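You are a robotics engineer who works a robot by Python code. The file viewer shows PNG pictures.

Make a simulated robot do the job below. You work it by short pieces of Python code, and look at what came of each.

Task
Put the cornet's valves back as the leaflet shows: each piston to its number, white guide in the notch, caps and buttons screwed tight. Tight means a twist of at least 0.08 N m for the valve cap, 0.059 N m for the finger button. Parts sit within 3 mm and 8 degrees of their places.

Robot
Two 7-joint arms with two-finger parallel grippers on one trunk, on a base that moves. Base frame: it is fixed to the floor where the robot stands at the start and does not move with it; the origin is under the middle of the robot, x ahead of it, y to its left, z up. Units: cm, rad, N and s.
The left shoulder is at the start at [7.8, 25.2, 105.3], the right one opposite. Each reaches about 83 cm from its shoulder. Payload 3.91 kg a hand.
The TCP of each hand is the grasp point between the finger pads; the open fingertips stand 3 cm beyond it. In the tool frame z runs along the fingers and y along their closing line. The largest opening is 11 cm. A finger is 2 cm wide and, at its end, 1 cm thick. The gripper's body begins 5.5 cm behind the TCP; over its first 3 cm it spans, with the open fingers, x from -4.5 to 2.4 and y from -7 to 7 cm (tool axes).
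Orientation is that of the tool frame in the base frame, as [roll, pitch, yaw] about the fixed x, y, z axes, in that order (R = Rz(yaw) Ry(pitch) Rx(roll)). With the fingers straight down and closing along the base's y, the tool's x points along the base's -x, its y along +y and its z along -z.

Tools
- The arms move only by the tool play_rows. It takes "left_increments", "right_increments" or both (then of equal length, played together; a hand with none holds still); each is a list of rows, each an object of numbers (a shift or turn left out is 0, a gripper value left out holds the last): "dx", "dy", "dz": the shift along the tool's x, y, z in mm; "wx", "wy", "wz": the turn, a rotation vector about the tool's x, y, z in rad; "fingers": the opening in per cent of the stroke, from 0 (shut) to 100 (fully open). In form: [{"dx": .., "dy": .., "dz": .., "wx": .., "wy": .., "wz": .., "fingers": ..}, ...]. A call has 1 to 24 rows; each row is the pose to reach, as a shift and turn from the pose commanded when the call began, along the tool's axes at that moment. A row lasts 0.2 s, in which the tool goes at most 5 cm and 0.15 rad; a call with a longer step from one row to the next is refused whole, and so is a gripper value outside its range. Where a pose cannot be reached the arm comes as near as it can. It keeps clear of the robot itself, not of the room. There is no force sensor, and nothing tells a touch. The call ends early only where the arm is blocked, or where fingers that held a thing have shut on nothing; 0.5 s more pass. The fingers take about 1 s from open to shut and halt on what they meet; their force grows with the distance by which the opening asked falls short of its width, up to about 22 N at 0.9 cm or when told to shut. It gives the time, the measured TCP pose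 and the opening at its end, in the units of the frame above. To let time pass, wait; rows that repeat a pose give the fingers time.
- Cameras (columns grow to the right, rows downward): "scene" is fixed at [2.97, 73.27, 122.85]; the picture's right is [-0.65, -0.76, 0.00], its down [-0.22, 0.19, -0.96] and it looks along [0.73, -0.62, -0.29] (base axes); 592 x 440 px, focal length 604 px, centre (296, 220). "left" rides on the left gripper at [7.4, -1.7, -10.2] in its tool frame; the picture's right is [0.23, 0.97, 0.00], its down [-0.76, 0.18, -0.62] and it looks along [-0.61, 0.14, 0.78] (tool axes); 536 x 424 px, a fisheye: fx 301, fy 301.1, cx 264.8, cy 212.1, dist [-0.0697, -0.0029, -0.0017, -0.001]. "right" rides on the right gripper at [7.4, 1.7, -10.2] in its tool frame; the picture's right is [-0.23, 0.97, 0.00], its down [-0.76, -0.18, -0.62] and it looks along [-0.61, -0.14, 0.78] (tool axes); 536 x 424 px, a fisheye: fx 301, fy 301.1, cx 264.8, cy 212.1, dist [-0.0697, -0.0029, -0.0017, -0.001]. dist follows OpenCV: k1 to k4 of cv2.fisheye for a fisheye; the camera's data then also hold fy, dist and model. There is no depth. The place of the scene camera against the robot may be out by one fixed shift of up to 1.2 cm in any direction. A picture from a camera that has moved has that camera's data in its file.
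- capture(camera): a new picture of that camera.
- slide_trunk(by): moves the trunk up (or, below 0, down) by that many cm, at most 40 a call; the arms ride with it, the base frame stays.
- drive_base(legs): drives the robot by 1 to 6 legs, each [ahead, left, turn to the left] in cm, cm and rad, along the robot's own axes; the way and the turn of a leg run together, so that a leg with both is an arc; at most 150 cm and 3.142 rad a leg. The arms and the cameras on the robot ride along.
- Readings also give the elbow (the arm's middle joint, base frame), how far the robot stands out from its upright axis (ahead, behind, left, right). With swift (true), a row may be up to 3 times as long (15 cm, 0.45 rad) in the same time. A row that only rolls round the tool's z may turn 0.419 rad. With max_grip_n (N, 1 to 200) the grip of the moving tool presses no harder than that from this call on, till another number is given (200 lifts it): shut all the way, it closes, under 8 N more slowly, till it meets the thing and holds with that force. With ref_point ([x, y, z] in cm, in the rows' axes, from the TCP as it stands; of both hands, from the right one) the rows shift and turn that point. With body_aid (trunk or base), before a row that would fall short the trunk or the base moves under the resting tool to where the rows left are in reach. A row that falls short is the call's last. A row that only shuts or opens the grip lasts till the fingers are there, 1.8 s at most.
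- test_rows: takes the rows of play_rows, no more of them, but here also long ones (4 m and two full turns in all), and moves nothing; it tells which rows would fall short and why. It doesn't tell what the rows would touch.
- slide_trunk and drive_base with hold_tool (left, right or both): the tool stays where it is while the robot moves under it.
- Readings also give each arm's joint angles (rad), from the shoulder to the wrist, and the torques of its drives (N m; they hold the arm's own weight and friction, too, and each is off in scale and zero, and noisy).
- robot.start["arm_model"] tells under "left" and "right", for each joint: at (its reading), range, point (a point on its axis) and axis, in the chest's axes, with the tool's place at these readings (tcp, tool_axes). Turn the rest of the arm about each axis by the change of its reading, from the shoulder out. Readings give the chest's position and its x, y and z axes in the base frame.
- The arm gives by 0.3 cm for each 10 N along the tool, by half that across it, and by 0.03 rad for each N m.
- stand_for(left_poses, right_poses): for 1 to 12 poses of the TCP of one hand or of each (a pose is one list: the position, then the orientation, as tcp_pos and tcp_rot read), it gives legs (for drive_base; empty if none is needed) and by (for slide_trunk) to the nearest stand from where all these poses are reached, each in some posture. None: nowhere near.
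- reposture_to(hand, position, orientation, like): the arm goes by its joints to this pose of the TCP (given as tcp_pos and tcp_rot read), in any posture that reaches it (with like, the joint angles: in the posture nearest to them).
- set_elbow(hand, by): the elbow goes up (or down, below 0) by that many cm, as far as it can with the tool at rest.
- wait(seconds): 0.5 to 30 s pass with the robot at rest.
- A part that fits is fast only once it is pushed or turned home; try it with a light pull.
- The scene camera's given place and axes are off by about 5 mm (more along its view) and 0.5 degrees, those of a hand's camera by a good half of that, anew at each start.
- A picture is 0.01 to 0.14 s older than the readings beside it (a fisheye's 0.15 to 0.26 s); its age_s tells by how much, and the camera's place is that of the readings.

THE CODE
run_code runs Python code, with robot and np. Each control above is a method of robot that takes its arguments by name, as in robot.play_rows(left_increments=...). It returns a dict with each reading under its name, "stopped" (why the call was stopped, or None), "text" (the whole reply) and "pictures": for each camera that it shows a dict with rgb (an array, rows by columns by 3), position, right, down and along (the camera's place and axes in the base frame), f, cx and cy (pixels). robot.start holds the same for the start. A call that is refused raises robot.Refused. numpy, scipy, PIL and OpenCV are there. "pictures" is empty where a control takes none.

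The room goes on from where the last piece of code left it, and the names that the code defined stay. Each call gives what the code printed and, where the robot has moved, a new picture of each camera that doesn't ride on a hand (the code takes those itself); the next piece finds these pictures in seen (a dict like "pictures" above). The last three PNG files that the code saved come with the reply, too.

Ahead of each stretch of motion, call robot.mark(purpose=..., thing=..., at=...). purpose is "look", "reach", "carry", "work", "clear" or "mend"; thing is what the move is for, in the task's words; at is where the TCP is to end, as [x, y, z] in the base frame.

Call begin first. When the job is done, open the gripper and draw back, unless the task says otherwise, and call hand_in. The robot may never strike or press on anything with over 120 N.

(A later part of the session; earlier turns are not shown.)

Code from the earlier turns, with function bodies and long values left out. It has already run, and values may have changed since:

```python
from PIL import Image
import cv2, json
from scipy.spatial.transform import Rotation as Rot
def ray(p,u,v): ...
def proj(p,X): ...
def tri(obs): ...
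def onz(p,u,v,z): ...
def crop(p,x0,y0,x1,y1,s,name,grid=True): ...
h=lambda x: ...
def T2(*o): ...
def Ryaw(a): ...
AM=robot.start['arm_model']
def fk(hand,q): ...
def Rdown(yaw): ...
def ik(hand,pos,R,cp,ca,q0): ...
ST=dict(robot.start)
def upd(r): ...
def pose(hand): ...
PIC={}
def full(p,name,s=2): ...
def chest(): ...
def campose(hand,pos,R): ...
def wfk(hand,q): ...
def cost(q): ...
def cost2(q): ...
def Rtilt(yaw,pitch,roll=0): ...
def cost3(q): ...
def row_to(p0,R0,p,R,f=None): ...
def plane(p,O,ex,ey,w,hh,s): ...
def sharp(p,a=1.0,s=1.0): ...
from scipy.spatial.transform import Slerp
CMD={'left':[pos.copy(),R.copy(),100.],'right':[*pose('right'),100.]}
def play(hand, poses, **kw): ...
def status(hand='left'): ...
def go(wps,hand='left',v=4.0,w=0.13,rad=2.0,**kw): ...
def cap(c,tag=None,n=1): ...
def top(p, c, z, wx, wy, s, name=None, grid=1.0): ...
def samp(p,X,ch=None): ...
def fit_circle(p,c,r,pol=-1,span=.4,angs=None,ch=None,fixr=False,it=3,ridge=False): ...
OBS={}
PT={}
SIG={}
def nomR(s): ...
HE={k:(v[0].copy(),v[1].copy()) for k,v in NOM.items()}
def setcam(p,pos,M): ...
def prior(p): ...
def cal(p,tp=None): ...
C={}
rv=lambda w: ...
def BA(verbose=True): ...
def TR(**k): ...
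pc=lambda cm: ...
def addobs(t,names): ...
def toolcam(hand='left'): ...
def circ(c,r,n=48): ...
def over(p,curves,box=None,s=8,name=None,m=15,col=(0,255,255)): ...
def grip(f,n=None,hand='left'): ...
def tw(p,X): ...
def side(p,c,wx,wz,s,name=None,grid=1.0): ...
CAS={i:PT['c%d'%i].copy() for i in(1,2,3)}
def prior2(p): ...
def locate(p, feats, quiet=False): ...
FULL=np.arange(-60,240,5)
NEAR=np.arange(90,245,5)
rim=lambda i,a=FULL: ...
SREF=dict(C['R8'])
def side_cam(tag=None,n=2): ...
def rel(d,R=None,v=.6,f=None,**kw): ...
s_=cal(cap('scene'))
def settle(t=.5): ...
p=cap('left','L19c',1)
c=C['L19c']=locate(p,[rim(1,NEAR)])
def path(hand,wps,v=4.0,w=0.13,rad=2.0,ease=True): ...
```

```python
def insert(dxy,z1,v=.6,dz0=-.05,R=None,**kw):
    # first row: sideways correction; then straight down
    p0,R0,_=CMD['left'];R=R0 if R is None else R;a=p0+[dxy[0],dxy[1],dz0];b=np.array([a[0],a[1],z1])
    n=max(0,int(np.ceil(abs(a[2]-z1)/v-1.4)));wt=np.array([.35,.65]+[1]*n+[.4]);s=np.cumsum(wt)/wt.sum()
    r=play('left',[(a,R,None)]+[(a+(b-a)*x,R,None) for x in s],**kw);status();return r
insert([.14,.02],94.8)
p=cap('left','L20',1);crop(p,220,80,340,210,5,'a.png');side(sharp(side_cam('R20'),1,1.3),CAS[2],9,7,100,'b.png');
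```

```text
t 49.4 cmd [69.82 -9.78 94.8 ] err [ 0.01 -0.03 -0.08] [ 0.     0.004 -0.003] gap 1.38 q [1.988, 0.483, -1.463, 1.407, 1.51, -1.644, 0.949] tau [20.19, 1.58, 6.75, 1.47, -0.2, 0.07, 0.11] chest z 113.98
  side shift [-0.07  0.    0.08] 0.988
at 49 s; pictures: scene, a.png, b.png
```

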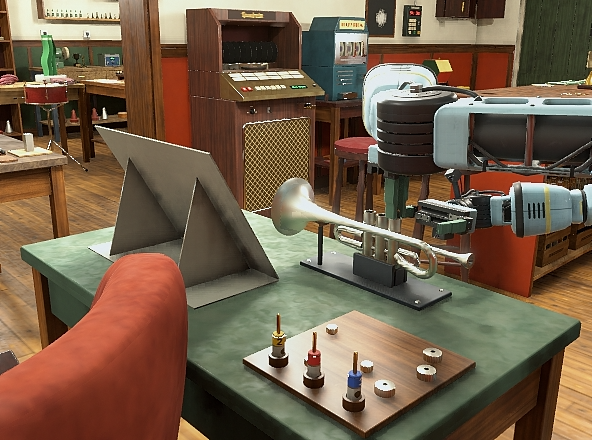

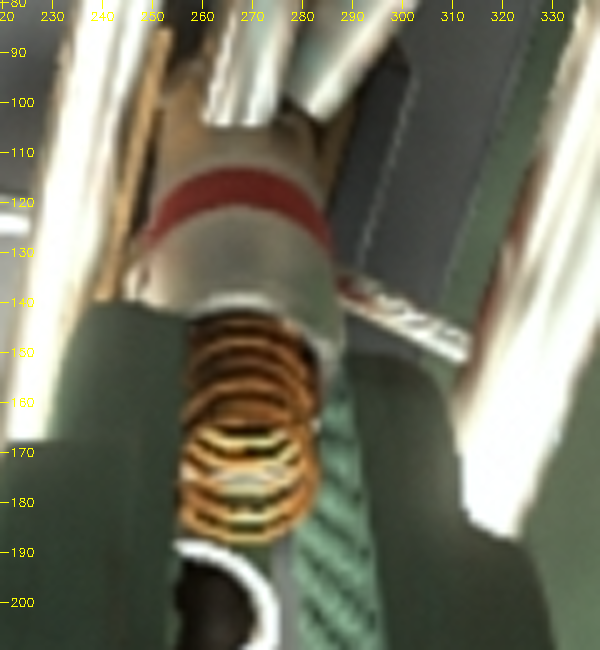

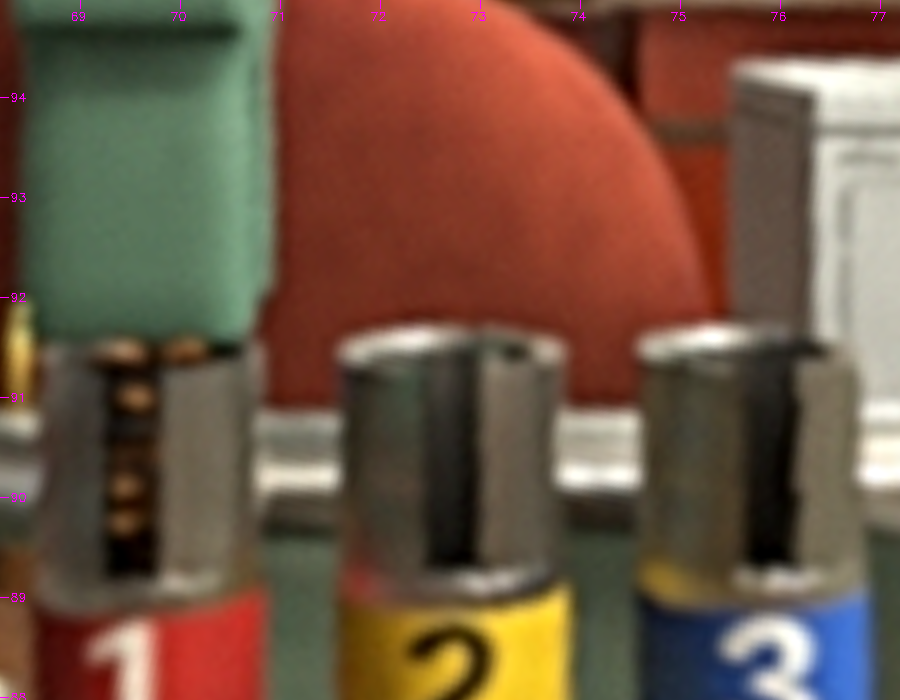

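```python
robot.mark(purpose='clear',thing='spring in casing 1',at=[69.8,-9.8,94.8])
grip(pc(3.2),10)
p=cap('left','L21');crop(p,220,80,340,260,4,'c.png')
for t,ns in (('L7',['btnA','btnB','btnC']),('L12',['btnA','btnB','btnC','capA']),('L18',['btnA','btnB','capA'])): addobs(t,ns)
OBS[('pR','L18')]=np.array([472,248.5]);SIG[('pR','L18')]=.7
for t,ns in (('L8b',(1,2)),('L10',(1,2,3)),('L16',(1,2,3)),('L21',(1,2,3))):
    c=cal(PIC[t])
    for i in ns:
        f=fit_circle(c,CAS[i],1.115,span=.2,angs=FULL);print(t,i,(f[0]-CAS[i]).round(2),f[1:])
        if f[2]<.02 and abs(f[1]-1.125)<.04: OBS[('c%d'%i,t)]=proj(c,f[0])
BA()
def piston_curves(xy,ang,ztop=83.5,zs=86.4,r=.8):
    cs=[circ([*xy,ztop],r),circ([*xy,ztop-1.6],r),circ([*xy,zs],.22,12)]
    e=np.array([np.cos(ang),np.sin(ang),0]);n=np.array([-e[1],e[0],0])
    for s in(-1,1): cs.append(np.array([np.array([*xy,z])+1.05*e+s*.15*n for z in np.linspace(ztop-1.3,ztop-.3,8)]))
    return cs
PIS={1:[np.array([54.0,24.65]),np.radians(-55)],2:[np.array([61.0,24.88]),np.radians(-135)],3:[np.array([47.0,24.43]),np.radians(-85)]}
def tile(ims,n):
    H=max(i.shape[0] for i in ims);W=max(i.shape[1] for i in ims);ims=[np.pad(i,((0,H-i.shape[0]),(0,W-i.shape[1]),(0,0))) for i in ims]
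    while len(ims)%n: ims.append(0*ims[0])
    return np.vstack([np.hstack(ims[k:k+n]) for k in range(0,len(ims),n)])
Image.fromarray(tile([over(C[t],piston_curves(*PIS[i]),s=8,m=6) for i,t in((1,'L18'),(1,'L5'),(1,'L7'),(2,'L12'),(2,'L7'),(3,'L18'))],3)).save('a.png')
```

```text
t 50.0 cmd [69.82 -9.78 94.8 ] err [ 0.01 -0.02 -0.08] [ 0.     0.004 -0.003] gap 3.18 q [1.988, 0.483, -1.463, 1.407, 1.51, -1.644, 0.949] tau [20.84, 1.51, 7.05, 1.72, -0.16, 0.01, 0.09] chest z 113.98
btnA L7 (array([ 0.04, -0.  ,  0.  ]), np.float64(0.867), np.float64(0.023), 60)
btnB L7 (array([ 0.04, -0.04,  0.  ]), np.float64(0.877), np.float64(0.024), 60)
btnC L7 (array([0.03, 0.02, 0.  ]), np.float64(0.829), np.float64(0.009), 60)
btnA L12 (array([0.01, 0.06, 0.  ]), np.float64(0.833), np.float64(0.009), 60)
btnB L12 (array([-0.  , -0.01,  0.  ]), np.float64(0.867), np.float64(0.024), 60)
btnC L12 (array([ 0.01, -0.01,  0.  ]), np.float64(0.802), np.float64(0.026), 59)
capA L12 (array([0.01, 0.05, 0.  ]), np.float64(1.263), np.float64(0.008), 60)
btnA L18 (array([0.05, 0.01, 0.  ]), np.float64(0.828), np.float64(0.009), 60)
btnB L18 (array([ 0.  , -0.07,  0.  ]), np.float64(0.876), np.float64(0.02), 60)
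capA L18 (array([0.06, 0.  , 0.  ]), np.float64(1.262), np.float64(0.0), 60)
L8b 1 [ 0.02 -0.02  0.  ] (np.float64(1.1347404539727548), np.float64(0.009138794654421245), 58)
L8b 2 [ 0.03 -0.03  0.  ] (np.float64(1.1277531657767976), np.float64(0.009300095697822086), 60)
L10 1 [0.05 0.01 0.  ] (np.float64(1.1301483099339527), np.float64(0.01384473550643972), 59)
L10 2 [0.13 0.02 0.  ] (np.float64(1.0631745505743442), np.float64(0.01984007981418645), 55)
L10 3 [0.08 0.02 0.  ] (np.float64(1.1457955929495554), np.float64(0.009033577340692656), 55)
L16 1 [ 0.05 -0.04  0.  ] (np.float64(1.0728588312214833), np.float64(0.014067872075254728), 54)
L16 2 [0.   0.01 0.  ] (np.float64(1.1423874514031191), np.float64(0.009956254756962823), 60)
L16 3 [-0.    0.02  0.  ] (np.float64(1.1533986016761664), np.float64(0.014035970555206223), 57)
L21 1 [0.12 0.03 0.  ] (np.float64(1.1445306328234912), np.float64(0.00993096343797295), 60)
L21 2 [0.13 0.03 0.  ] (np.float64(1.1568698712950674), np.float64(0.013702295690547928), 60)
L21 3 [0.14 0.03 0.  ] (np.float64(1.1616442063825525), np.float64(0.01839399872282954), 60)
he [-0.285 -0.121  0.09   0.    -0.003 -0.002 -0.191  0.113  0.251 -0.001
  0.002  0.002] 
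sd [0.035 0.028 0.048 0.001 0.001 0.001 0.175 0.166 0.171 0.003 0.003 0.002] cost 55 199
L0 [ 0.056  0.015  0.133 -0.001 -0.    -0.   ] max res 0.42
L1 [-0.165 -0.016  0.019 -0.     0.    -0.   ] max res 0.45
L10 [-0.019 -0.004 -0.026 -0.     0.    -0.   ] max res 0.09
L12 [ 0.021 -0.006 -0.016  0.    -0.     0.001] max res 0.25
L16 [ 0.031 -0.011  0.02  -0.    -0.    -0.   ] max res 0.1
L18 [-0.021  0.003  0.033  0.    -0.     0.   ] max res 0.44
L2 [-0.008  0.027  0.005  0.001  0.     0.   ] max res 0.44
L21 [-0.06  -0.019 -0.032 -0.     0.     0.   ] max res 0.11
L3 [-0.021 -0.017 -0.002 -0.     0.     0.   ] max res 0.46
L4 [ 0.122  0.026 -0.014 -0.001 -0.001 -0.001] max res 1.14
L5 [-0.012 -0.022  0.005 -0.     0.     0.   ] max res 0.41
L7 [-0.007 -0.01   0.018  0.     0.001 -0.   ] max res 0.24
L8b [ 0.009  0.029  0.     0.    -0.     0.   ] max res 0.09
R0 [ 0.09  -0.081 -0.085 -0.001 -0.    -0.   ] max res 0.12
R1 [-0.021  0.024 -0.063 -0.     0.     0.   ] max res 0.31
R2 [-0.     0.015  0.01   0.001  0.    -0.   ] max res 0.1
S0 [-0.101 -0.065 -0.271 -0.005  0.004 -0.013] max res 0.62
b1 [43.15  3.39 78.87] [0.07 0.08 0.08]
b2 [42.42 27.22 78.87] [0.07 0.07 0.08]
b3 [65.24 28.03 78.88] [0.08 0.07 0.08]
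b4 [66.05  4.04 78.87] [0.06 0.05 0.08]
btnA [51.47 17.12 80.16] [0.04 0.04 0.07]
btnB [57.46 22.   80.16] [0.04 0.05 0.07]
btnC [62.5  12.93 80.16] [0.04 0.04 0.07]
c1 [69.73 -9.85 91.49] [0.04 0.03 0.07]
c2 [72.74 -9.76 91.49] [0.04 0.03 0.07]
c3 [75.74 -9.67 91.49] [0.05 0.03 0.07]
capA [46.46 19.19 80.08] [0.04 0.05 0.07]
capB [45.32 12.06 80.08] [0.05 0.05 0.07]
capC [47.63  7.5  80.08] [0.05 0.04 0.07]
pR [54.01 24.7  86.39] [0.05 0.07 0.07]
pY [61.02 24.89 86.44] [0.08 0.08 0.09]
sc1 [61.11 -6.56 78.98] [0.07 0.07 0.13]
sc2 [ 61.33 -13.76  79.08] [0.11 0.14 0.17]
at 51 s; pictures: scene, c.png, a.png
```

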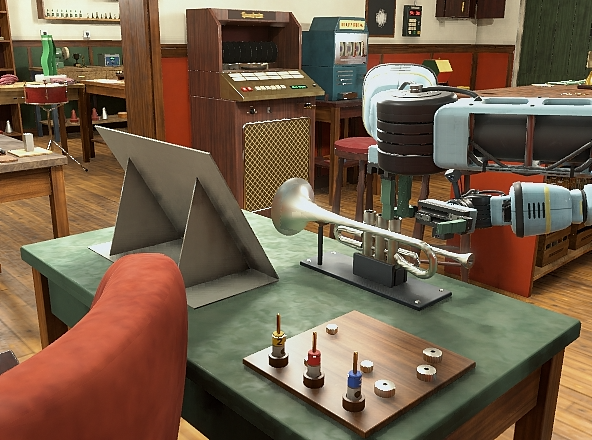

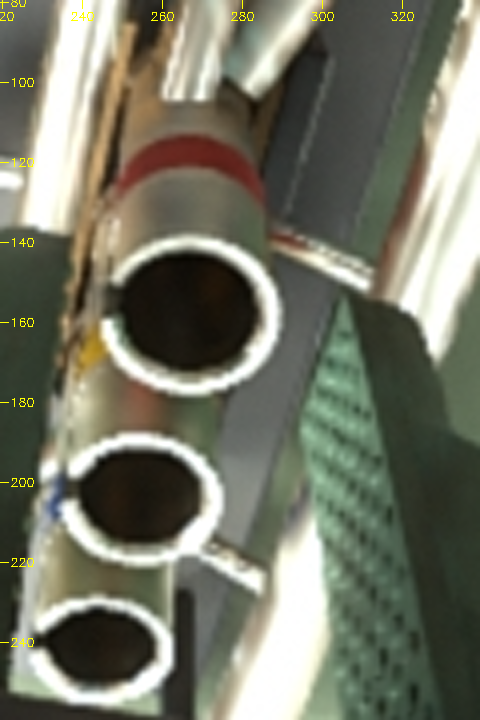

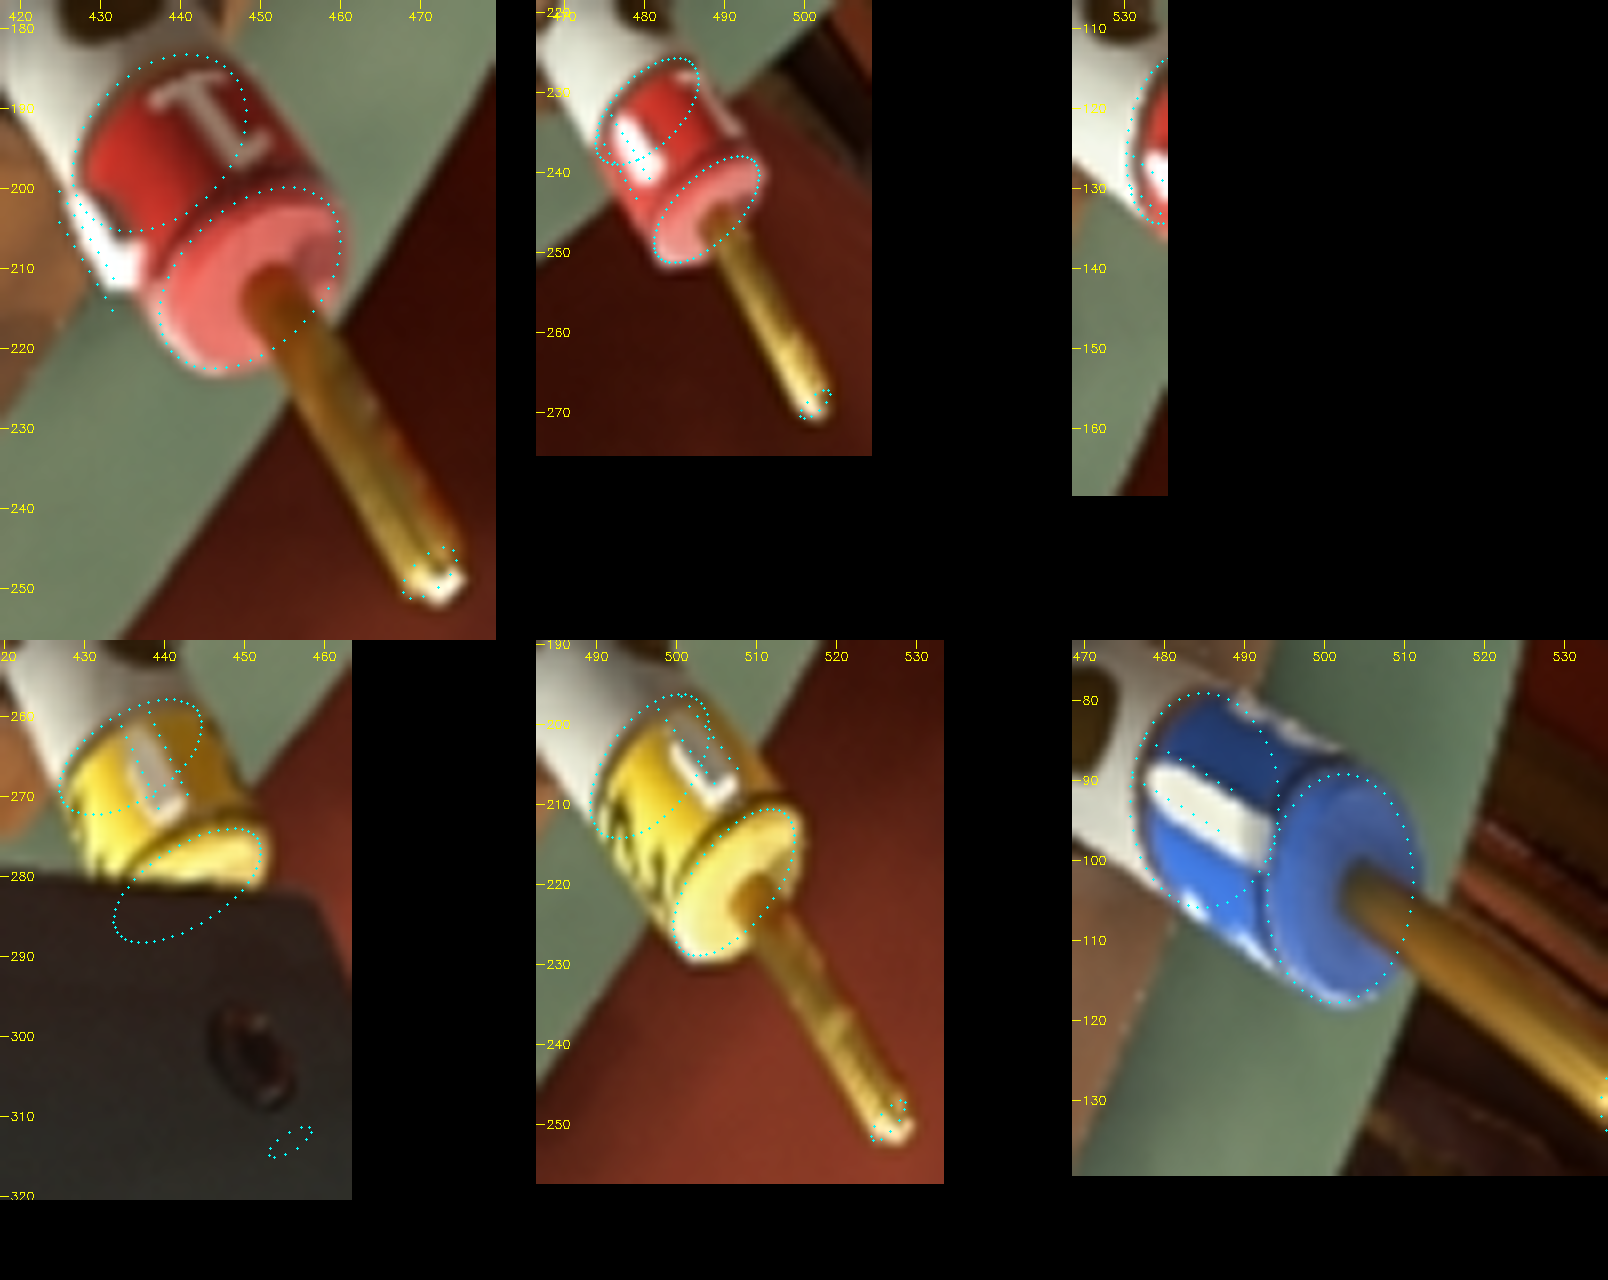

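```python
SREF['position']=SREF['position']+(PT['c2']-CAS[2])
CAS={i:PT['c%d'%i].copy() for i in(1,2,3)};ZT=CAS[1][2];ZB=78.88
PIS[1][1]=np.radians(-60);PIS[2][1]=np.radians(-131);PIS[3][1]=np.radians(-80);PIS[2][0]=np.array([61.04,24.92]);PIS[3][0]=np.array([47.01,24.46]);PIS[1][0]=np.array([54.02,24.68])
SLOT=np.radians(-88.3)
def test(poses,hand='left'):
    p0,R0,_=CMD[hand];t=robot.test_rows(**{hand+'_increments':[row_to(p0,R0,*x) for x in poses[:24]]})['text'];print(len(poses),t);return 'every row' in t
xy=PIS[3][0];yaw=.03+PIS[3][1]-SLOT
ps=path('left',[([69,-8.5,98],None,None),([*xy,95],Rdown(yaw),pc(2.6)),([*xy,90],None,None)],rad=3)
if test(ps):
    robot.mark(purpose='reach',thing='piston 3',at=[*xy,87.4])
    play('left',ps);status();print(ST['left_elbow'])
    p=cap('left','L22',2);c=C['L22']=cal(p,prior2(p));full(p,'a.png');over(c,piston_curves(*PIS[3]),s=9,m=20,name='b.png');print(c['tp'][0])
```

```text
15 every row is in reach
t 53.9 cmd [47.01 24.46 90.  ] err [-0.09 -0.01 -0.02] [-0.001 -0.003 -0.003] gap 2.59 q [1.768, 1.679, -1.44, 2.075, 1.524, -1.422, 0.578] tau [6.92, 5.51, 6.53, 0.97, -0.28, 0.09, 0.09] chest z 113.88
[17.93, 33.58, 113.56]
[46.9707656  24.37804299 90.02725978]
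at 54 s; pictures: scene, a.png, b.png
```

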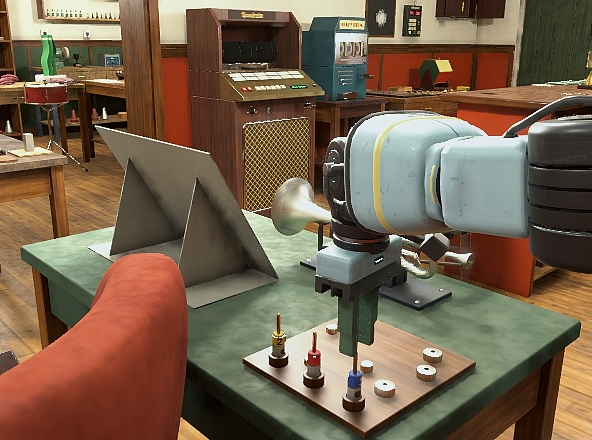

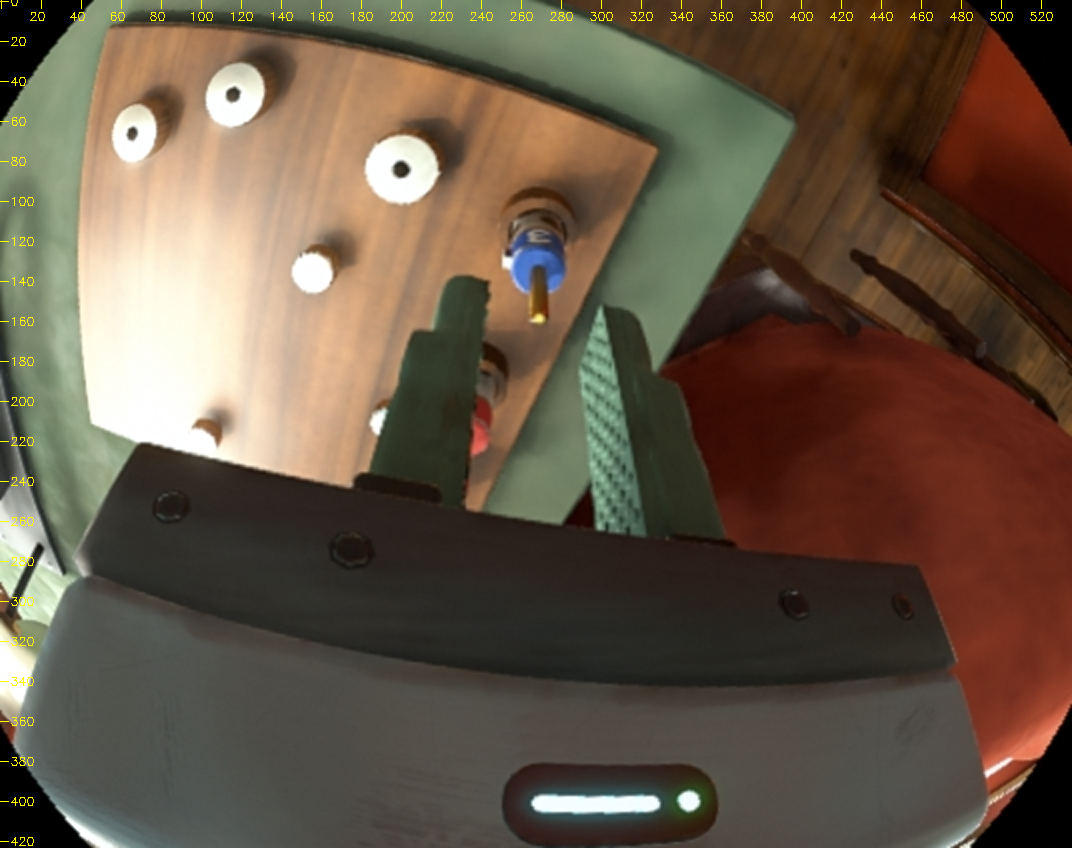

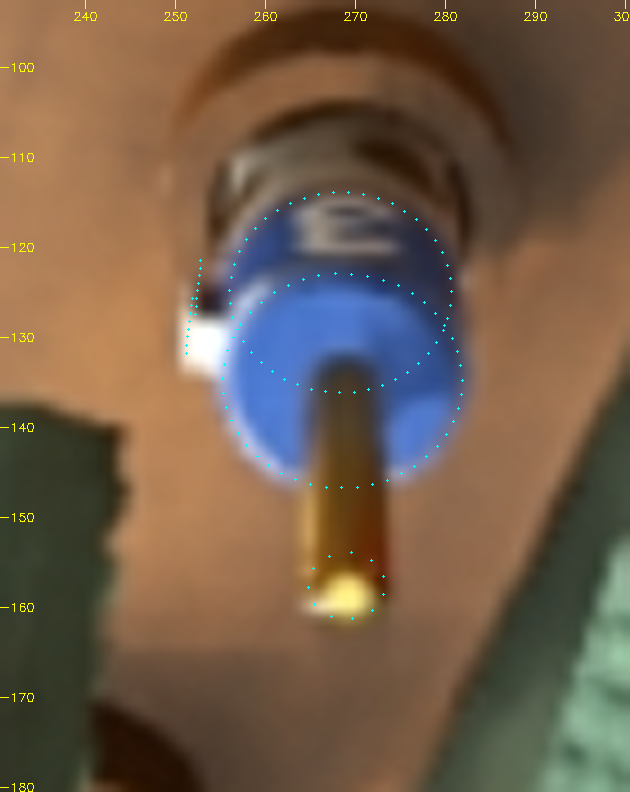

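```python
top(c,[*PIS[3][0],0],83.15,4,4,150,'c.png',.5)
go([([*(PIS[3][0]+[.02,.04]),87.4],None,None)],v=1.5)
grip(0,15)
p=cap('left','L23',3);c=C['L23']=cal(p,prior2(p));over(c,piston_curves(*PIS[3]),s=9,m=25,name='b.png');print(c['tp'][0])
def tcam(p): return setcam(p,*HE['left'])
def ttop(p,z,w=4,s=150,name=None):
    # top view in the tool frame: right = -x tool, up = +y tool
    im=plane(tcam(p),np.array([w/2,w/2,z]),np.array([-1.,0,0]),np.array([0,-1.,0]),w,w,s).copy();n=int(w*s/2)
    for k in np.arange(-w/2,w/2,.5):
        X=int(round(n+k*s));cv2.line(im,(X,n-3),(X,n+3),(0,255,255),1);cv2.line(im,(n-3,X),(n+3,X),(0,255,255),1)
    if name: Image.fromarray(im).save(name)
    return im
Image.fromarray(np.hstack([ttop(p,3.9),ttop(p,4.25)])).save('a.png')
```

```text
t 55.0 cmd [47.03 24.5  87.4 ] err [ 0.04  0.14 -0.07] [ 0.001 -0.003 -0.003] gap 2.59 q [1.721, 1.663, -1.477, 2.054, 1.487, -1.349, 0.578] tau [7.05, 5.83, 6.21, 1.52, -0.1, 0.1, 0.11] chest z 113.88
t 56.6 cmd [47.03 24.5  87.4 ] err [ 0.04  0.14 -0.09] [ 0.001 -0.003 -0.003] gap 0.42 q [1.721, 1.663, -1.477, 2.054, 1.487, -1.349, 0.578] tau [7.19, 5.78, 6.43, 1.43, -0.18, 0.01, 0.08] chest z 113.88
[47.11376868 24.56371681 87.36539408]
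at 57 s; pictures: scene, c.png, b.png, a.png
```

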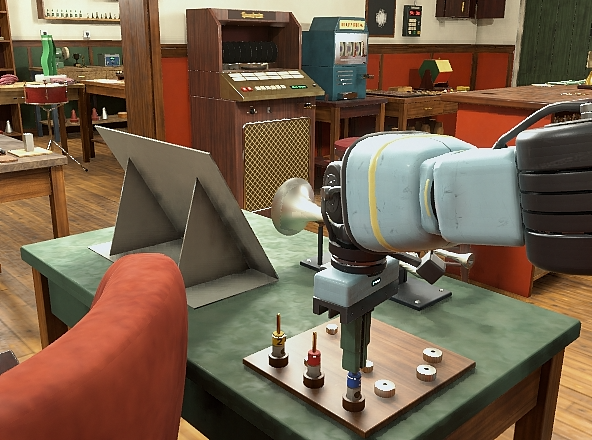

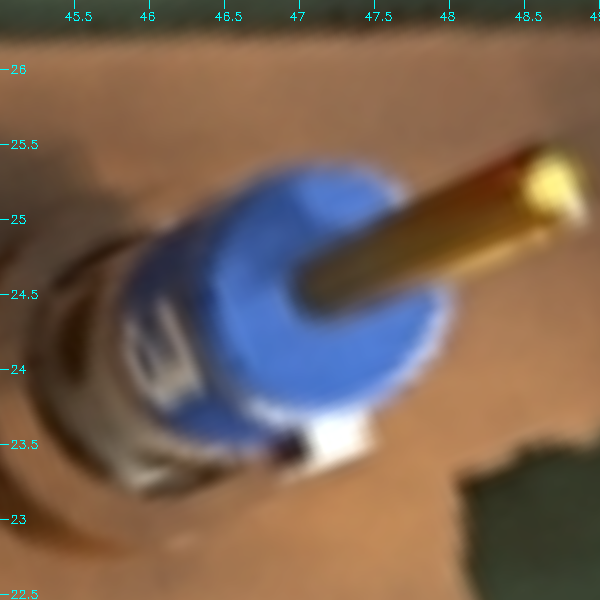

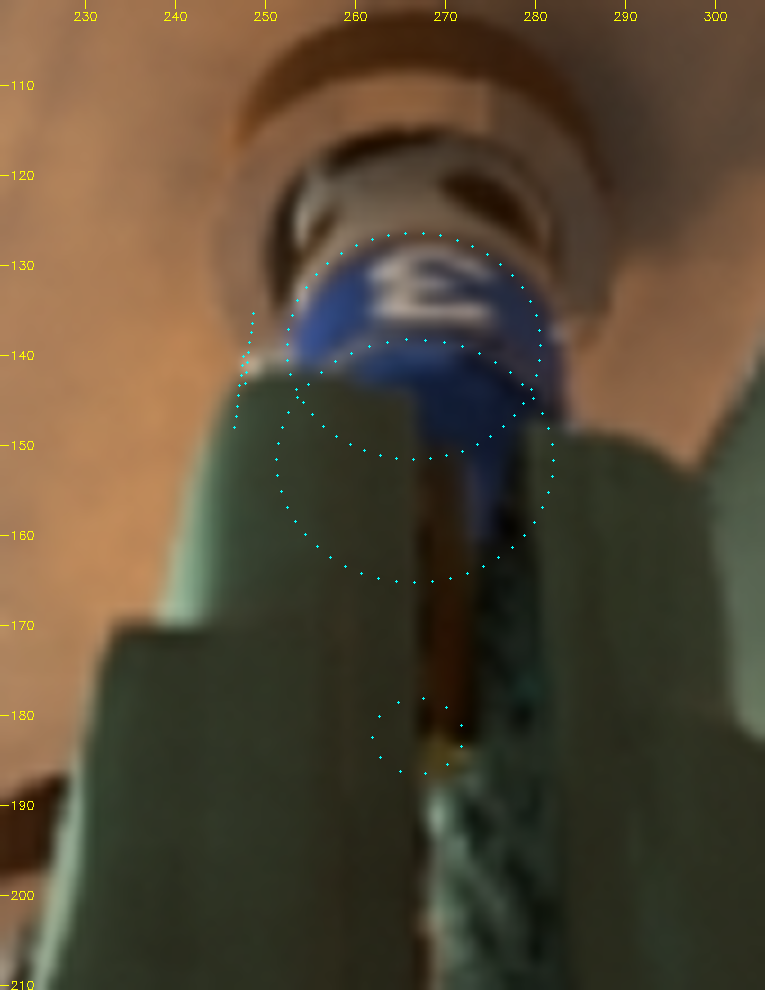

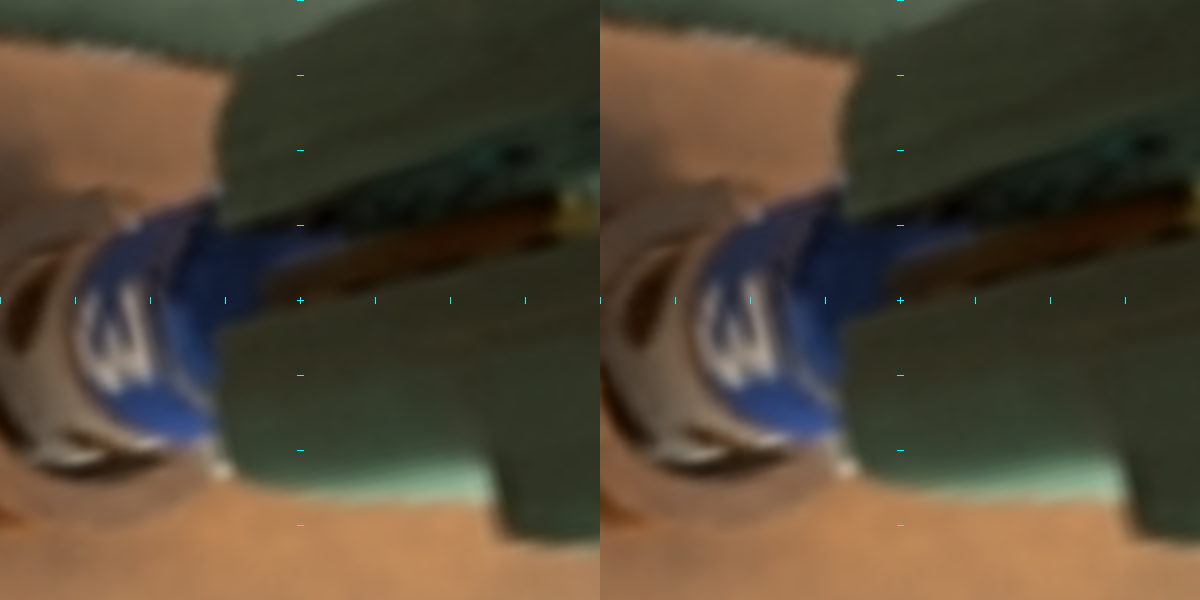

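```python
robot.mark(purpose='carry',thing='piston 3 into casing 3',at=[75.8,-9.7,95])
p0=CMD['left'][0]
go([(p0+[0,0,5],None,None),(p0+[2,-4,11],None,None),([74.5,-8,103],Rdown(.03),None),([75.8,-9.72,100.45],None,None)],rad=3)
def pcurves(x=0,y=0,zb=8.48): return [circ([x,y,zb],.825),circ([x,y,zb-3.05],.825),circ([x,y,zb-4.62],.825)]
p=cap('left','L24',2);c=C['L24']=locate(p,[rim(1),rim(2),rim(3,NEAR)]);print('bottom',(tw(c,[0.08,0,8.48])-CAS[3]).round(2))
over(c,[circ(CAS[i],1.115) for i in(2,3)]+[tw(c,x) for x in pcurves(.08)],s=9,m=10,name='a.png')
side(sharp(side_cam('R24'),1,1.3),CAS[3]+[-1,0,2],8,10,100,'b.png');crop(p,240,90,300,160,12,'c.png');
```

```text
t 60.3 cmd [ 75.8   -9.72 100.45] err [ 0.12 -0.04 -0.07] [-0.005 -0.002 -0.   ] gap 0.42 q [2.084, 0.314, -1.426, 1.011, 1.522, -1.719, 0.73] tau [22.46, 1.72, 5.89, 2.06, -0.31, 0.06, 0.11] chest z 114.15
  feat [69.7 -9.8 91.5] (array([-0.002, -0.003]), np.float64(0.014), 58, 60)
  feat [72.7 -9.8 91.5] (array([-0.018, -0.001]), np.float64(0.013), 60, 60)
  feat [75.7 -9.7 91.5] (array([-0.042, -0.009]), np.float64(0.015), 28, 31)
  tool at [ 75.917  -9.782 100.423] minus cmd [ 0.117 -0.062 -0.027] minus reading [0.01  0.    0.031] rot vs cmd [-0.0044 -0.0019 -0.001 ]
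bottom [ 0.11 -0.15  0.46]
  side shift [-0.06  0.    0.03] 0.988
at 60 s; pictures: scene, a.png, b.png, c.png
```

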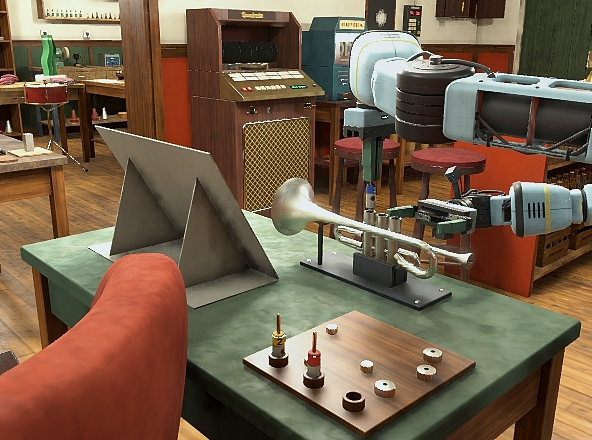

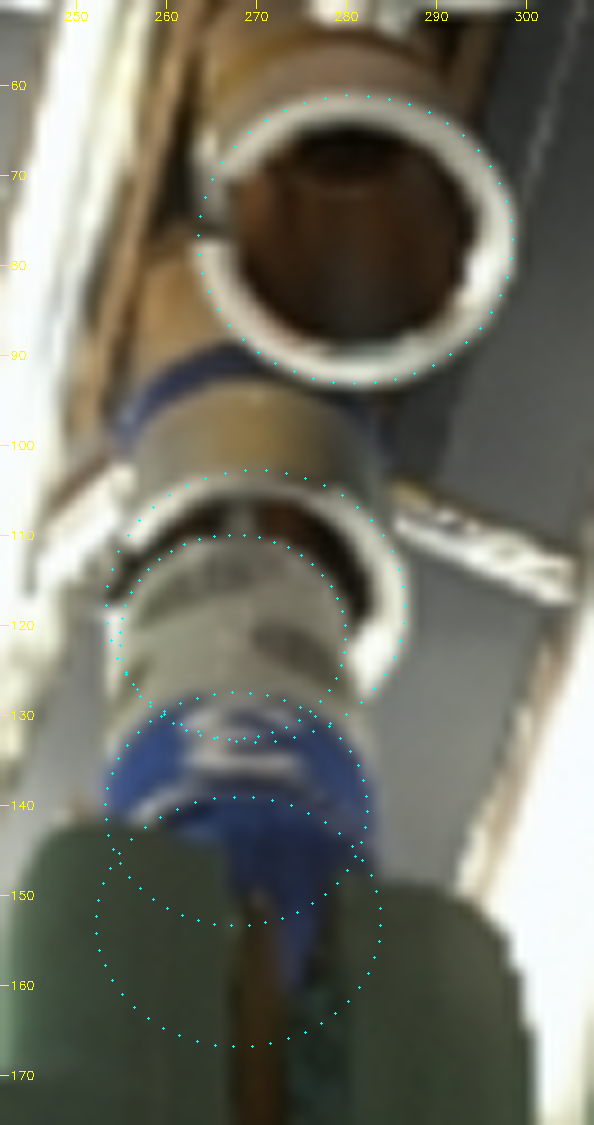

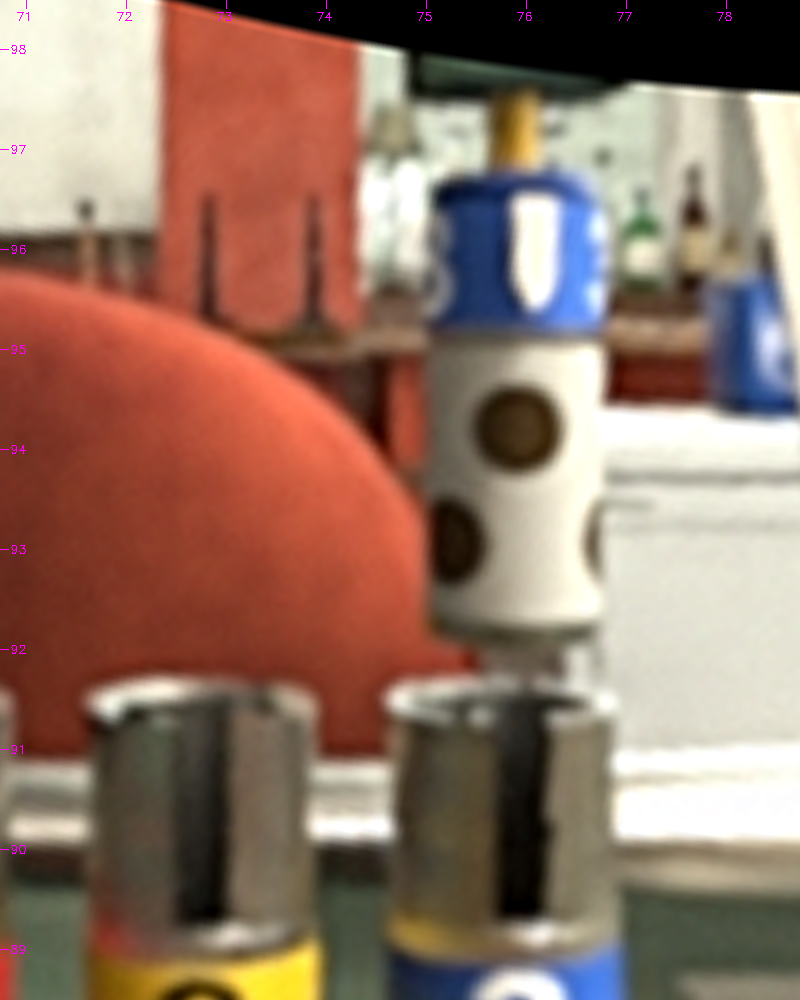

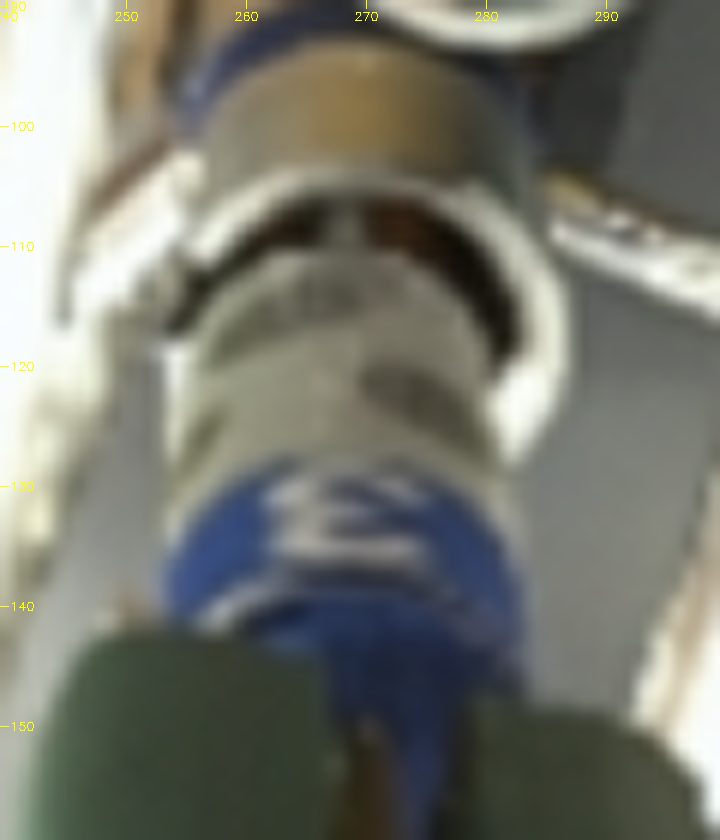

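```python
insert([-.14,.13],96.95,dz0=-.15,R=Rdown(.05))
p=cap('left','L25',2);c=C['L25']=locate(p,[rim(1),rim(2)]);print('bottom',(tw(c,[0.04,0,8.35])-CAS[3]).round(2))
side(sharp(side_cam('R25'),1,1.3),CAS[3]+[-1,0,1],8,8,100,'b.png');crop(p,230,90,310,200,8,'c.png');
```

```text
t 62.4 cmd [75.66 -9.59 96.95] err [ 0.05 -0.13  0.06] [ 0.001 -0.003 -0.002] gap 0.42 q [2.026, 0.337, -1.433, 1.052, 1.487, -1.674, 0.763] tau [21.3, 2.02, 5.56, 1.89, 0.07, -0.5, 0.08] chest z 114.15
  feat [69.7 -9.8 91.5] (array([ 0.037, -0.033]), np.float64(0.016), 58, 60)
  feat [72.7 -9.8 91.5] (array([ 0.02 , -0.025]), np.float64(0.017), 60, 60)
  tool at [75.665 -9.653 97.042] minus cmd [ 0.005 -0.063  0.092] minus reading [-0.032  0.025  0.022] rot vs cmd [ 0.0004 -0.0029 -0.0031]
bottom [-0.09  0.02 -2.79]
  side shift [-0.08  0.    0.08] 0.987
at 62 s; pictures: scene, b.png, c.png
```

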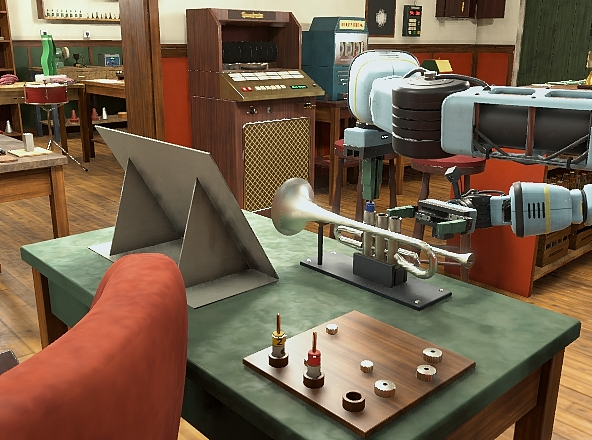

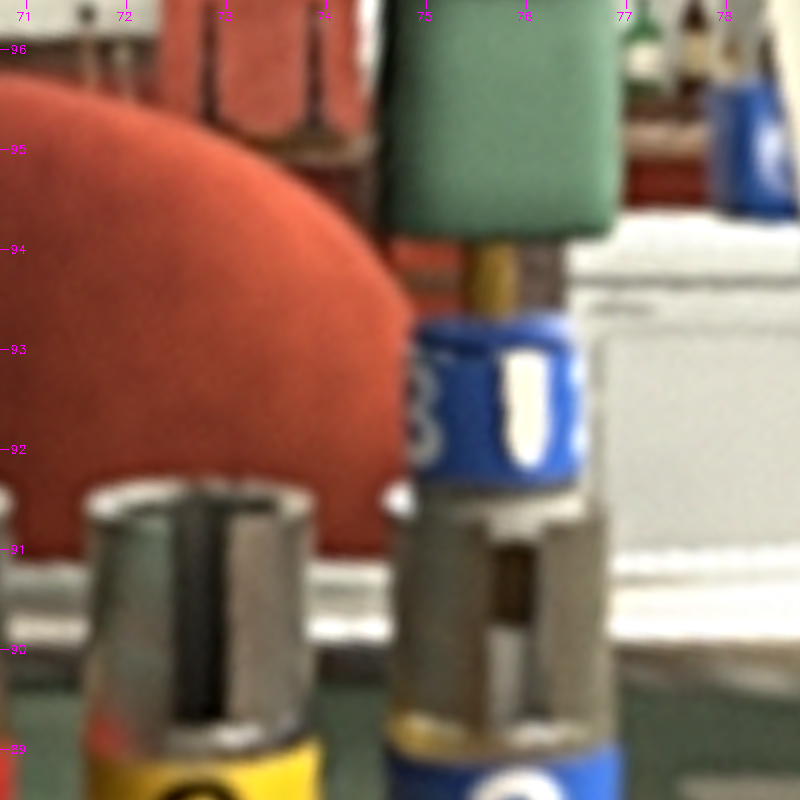

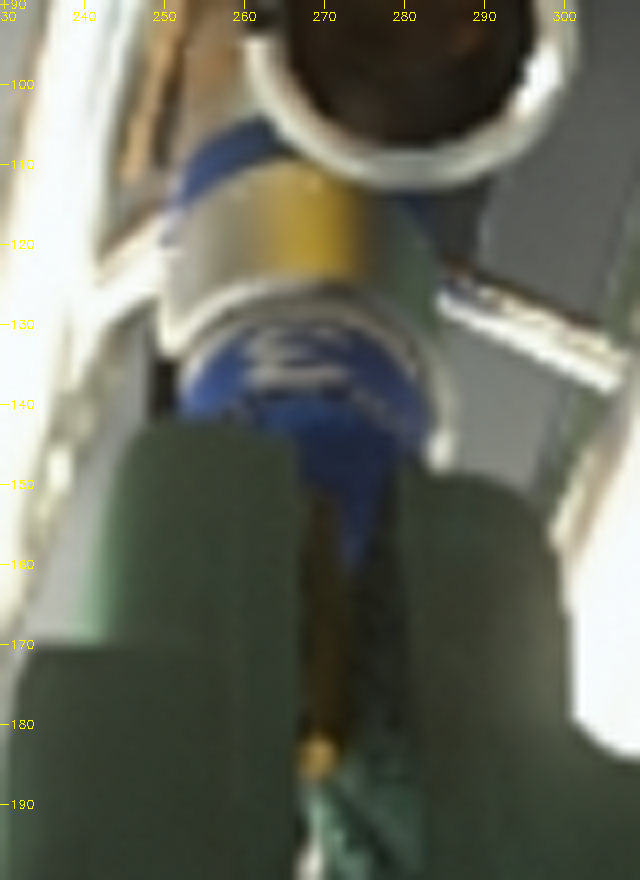

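```python
def jac(q,pt):
    m=AM['left'];cp,ca=chest();R=np.eye(3);t=np.zeros(3);Jv=[];Jw=[]
    for i in range(7):
        p=np.array(m['point'][i]);a=np.array(m['axis'][i]);a=a/np.linalg.norm(a)
        pw=ca@(R@p+t)+cp;aw=ca@R@a;Jv.append(np.cross(aw,(pt-pw)/100));Jw.append(aw)
        Ri=rv(a*(q[i]-m['at'][i]));t=R@(p-Ri@p)+t;R=R@Ri
    return np.array(Jv),np.array(Jw)
TAU0={3:np.array([22.3,1.5,5.7,1.6,-.21,.07,.1]),2:np.array([21.3,1.6,6.4,1.7,-.21,.06,.09]),1:np.array([20.35,1.7,6.9,1.7,-.2,.06,.1])}
def force(i,zt=5):
    p,R=pose('left');Jv,Jw=jac(ST['left_joint angles'],p+R[:,2]*zt);d=np.array(ST['left_joint torques'])-TAU0[i];w=1/np.array([.4,.4,.25,.25,.06,.06,1])
    F=-np.linalg.lstsq(Jv*w[:,None],d*w,rcond=None)[0];print('  force on hand',F.round(1),'twist',round(d[6],2));return F
force(3,7)
insert([.06,0],95.3,v=.45,dz0=-.05,R=Rdown(-.035));force(3,6)
p=cap('left','L26',2);c=C['L26']=locate(p,[rim(1),rim(2)])
side(sharp(side_cam('R26'),1,1.3),CAS[3]+[-1,0,1],8,8,100,'b.png');crop(p,230,90,310,200,8,'c.png');
```

```text
force on hand [ 2.4 -0.6  0.2] twist -0.02
t 63.9 cmd [75.72 -9.59 95.3 ] err [-0.09 -0.06  0.08] [-0.001 -0.002 -0.005] gap 0.42 q [2.0, 0.332, -1.435, 1.047, 1.471, -1.653, 0.675] tau [21.2, 1.58, 5.56, 1.98, -0.14, 0.06, 0.1] chest z 114.15
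  force on hand [0.3 0.2 1.3] twist 0.0
  feat [69.7 -9.8 91.5] (array([-0.031, -0.038]), np.float64(0.012), 57, 60)
  feat [72.7 -9.8 91.5] (array([-0.066, -0.046]), np.float64(0.011), 60, 60)
  tool at [75.744 -9.665 95.517] minus cmd [ 0.024 -0.075  0.217] minus reading [0.038 0.037 0.054] rot vs cmd [ 0.0001 -0.0012 -0.0029]
  side shift [-0.06  0.    0.06] 0.987
at 64 s; pictures: scene, b.png, c.png
```

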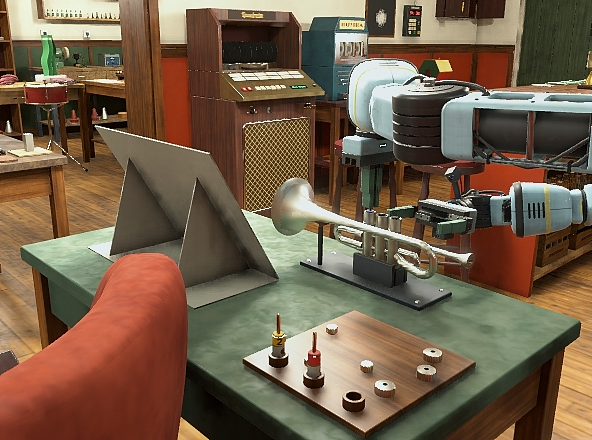

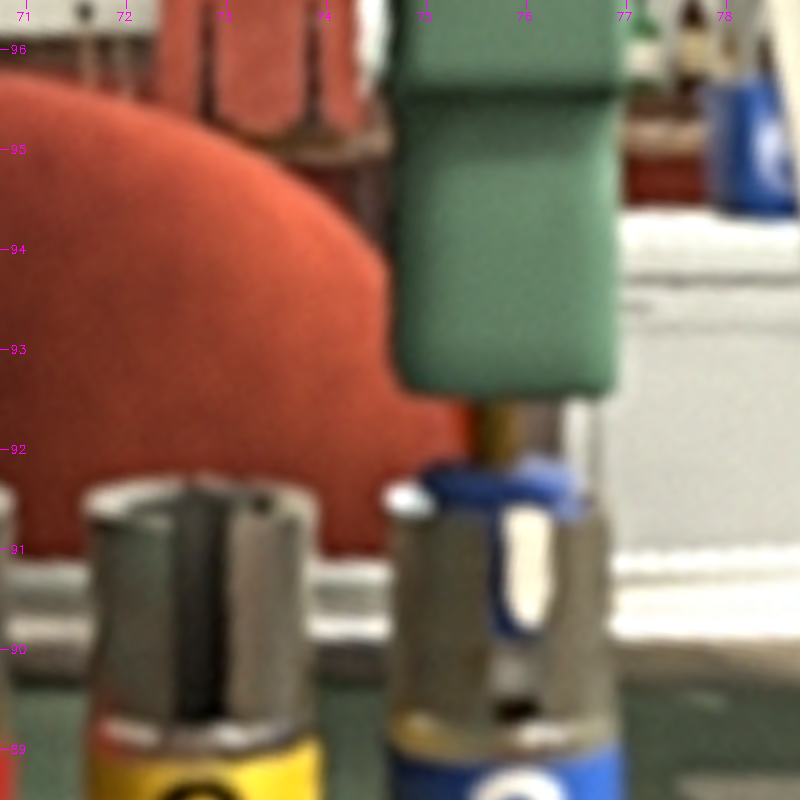

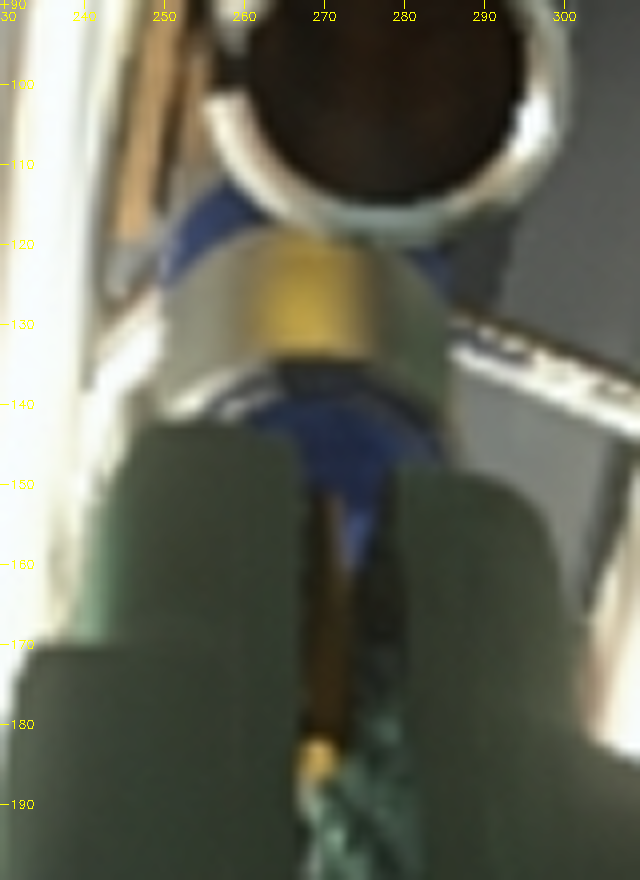

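```python
robot.mark(purpose='work',thing='press piston 3 home',at=[75.72,-9.59,94.45])
rel([0,0,-.85],Rdown(-.07),v=.3);force(3,6)
p=cap('left','L27',2);c=C['L27']=locate(p,[rim(1),rim(2)])
side(sharp(side_cam('R27'),1,1.3),CAS[3]+[-1,0,1],8,8,100,'b.png');crop(p,230,90,310,200,8,'c.png');
```

```text
t 64.9 cmd [75.72 -9.59 94.45] err [ 0.05 -0.05  0.51] [-0.001 -0.004  0.   ] gap 0.42 q [1.99, 0.333, -1.435, 1.045, 1.464, -1.644, 0.642] tau [16.7, 1.02, 3.87, 2.14, -0.1, 0.18, 0.04] chest z 114.19
  force on hand [0.  0.9 8.6] twist -0.06
  feat [69.7 -9.8 91.5] (array([-0.009, -0.034]), np.float64(0.03), 57, 60)
  feat [72.7 -9.8 91.5] (array([ 0.05 , -0.001]), np.float64(0.034), 58, 60)
  tool at [75.768 -9.647 95.006] minus cmd [ 0.048 -0.057  0.556] minus reading [0.009 0.033 0.001] rot vs cmd [-0.001  -0.0034  0.0011]
  side shift [-0.04  0.    0.03] 0.99
at 65 s; pictures: scene, b.png, c.png
```

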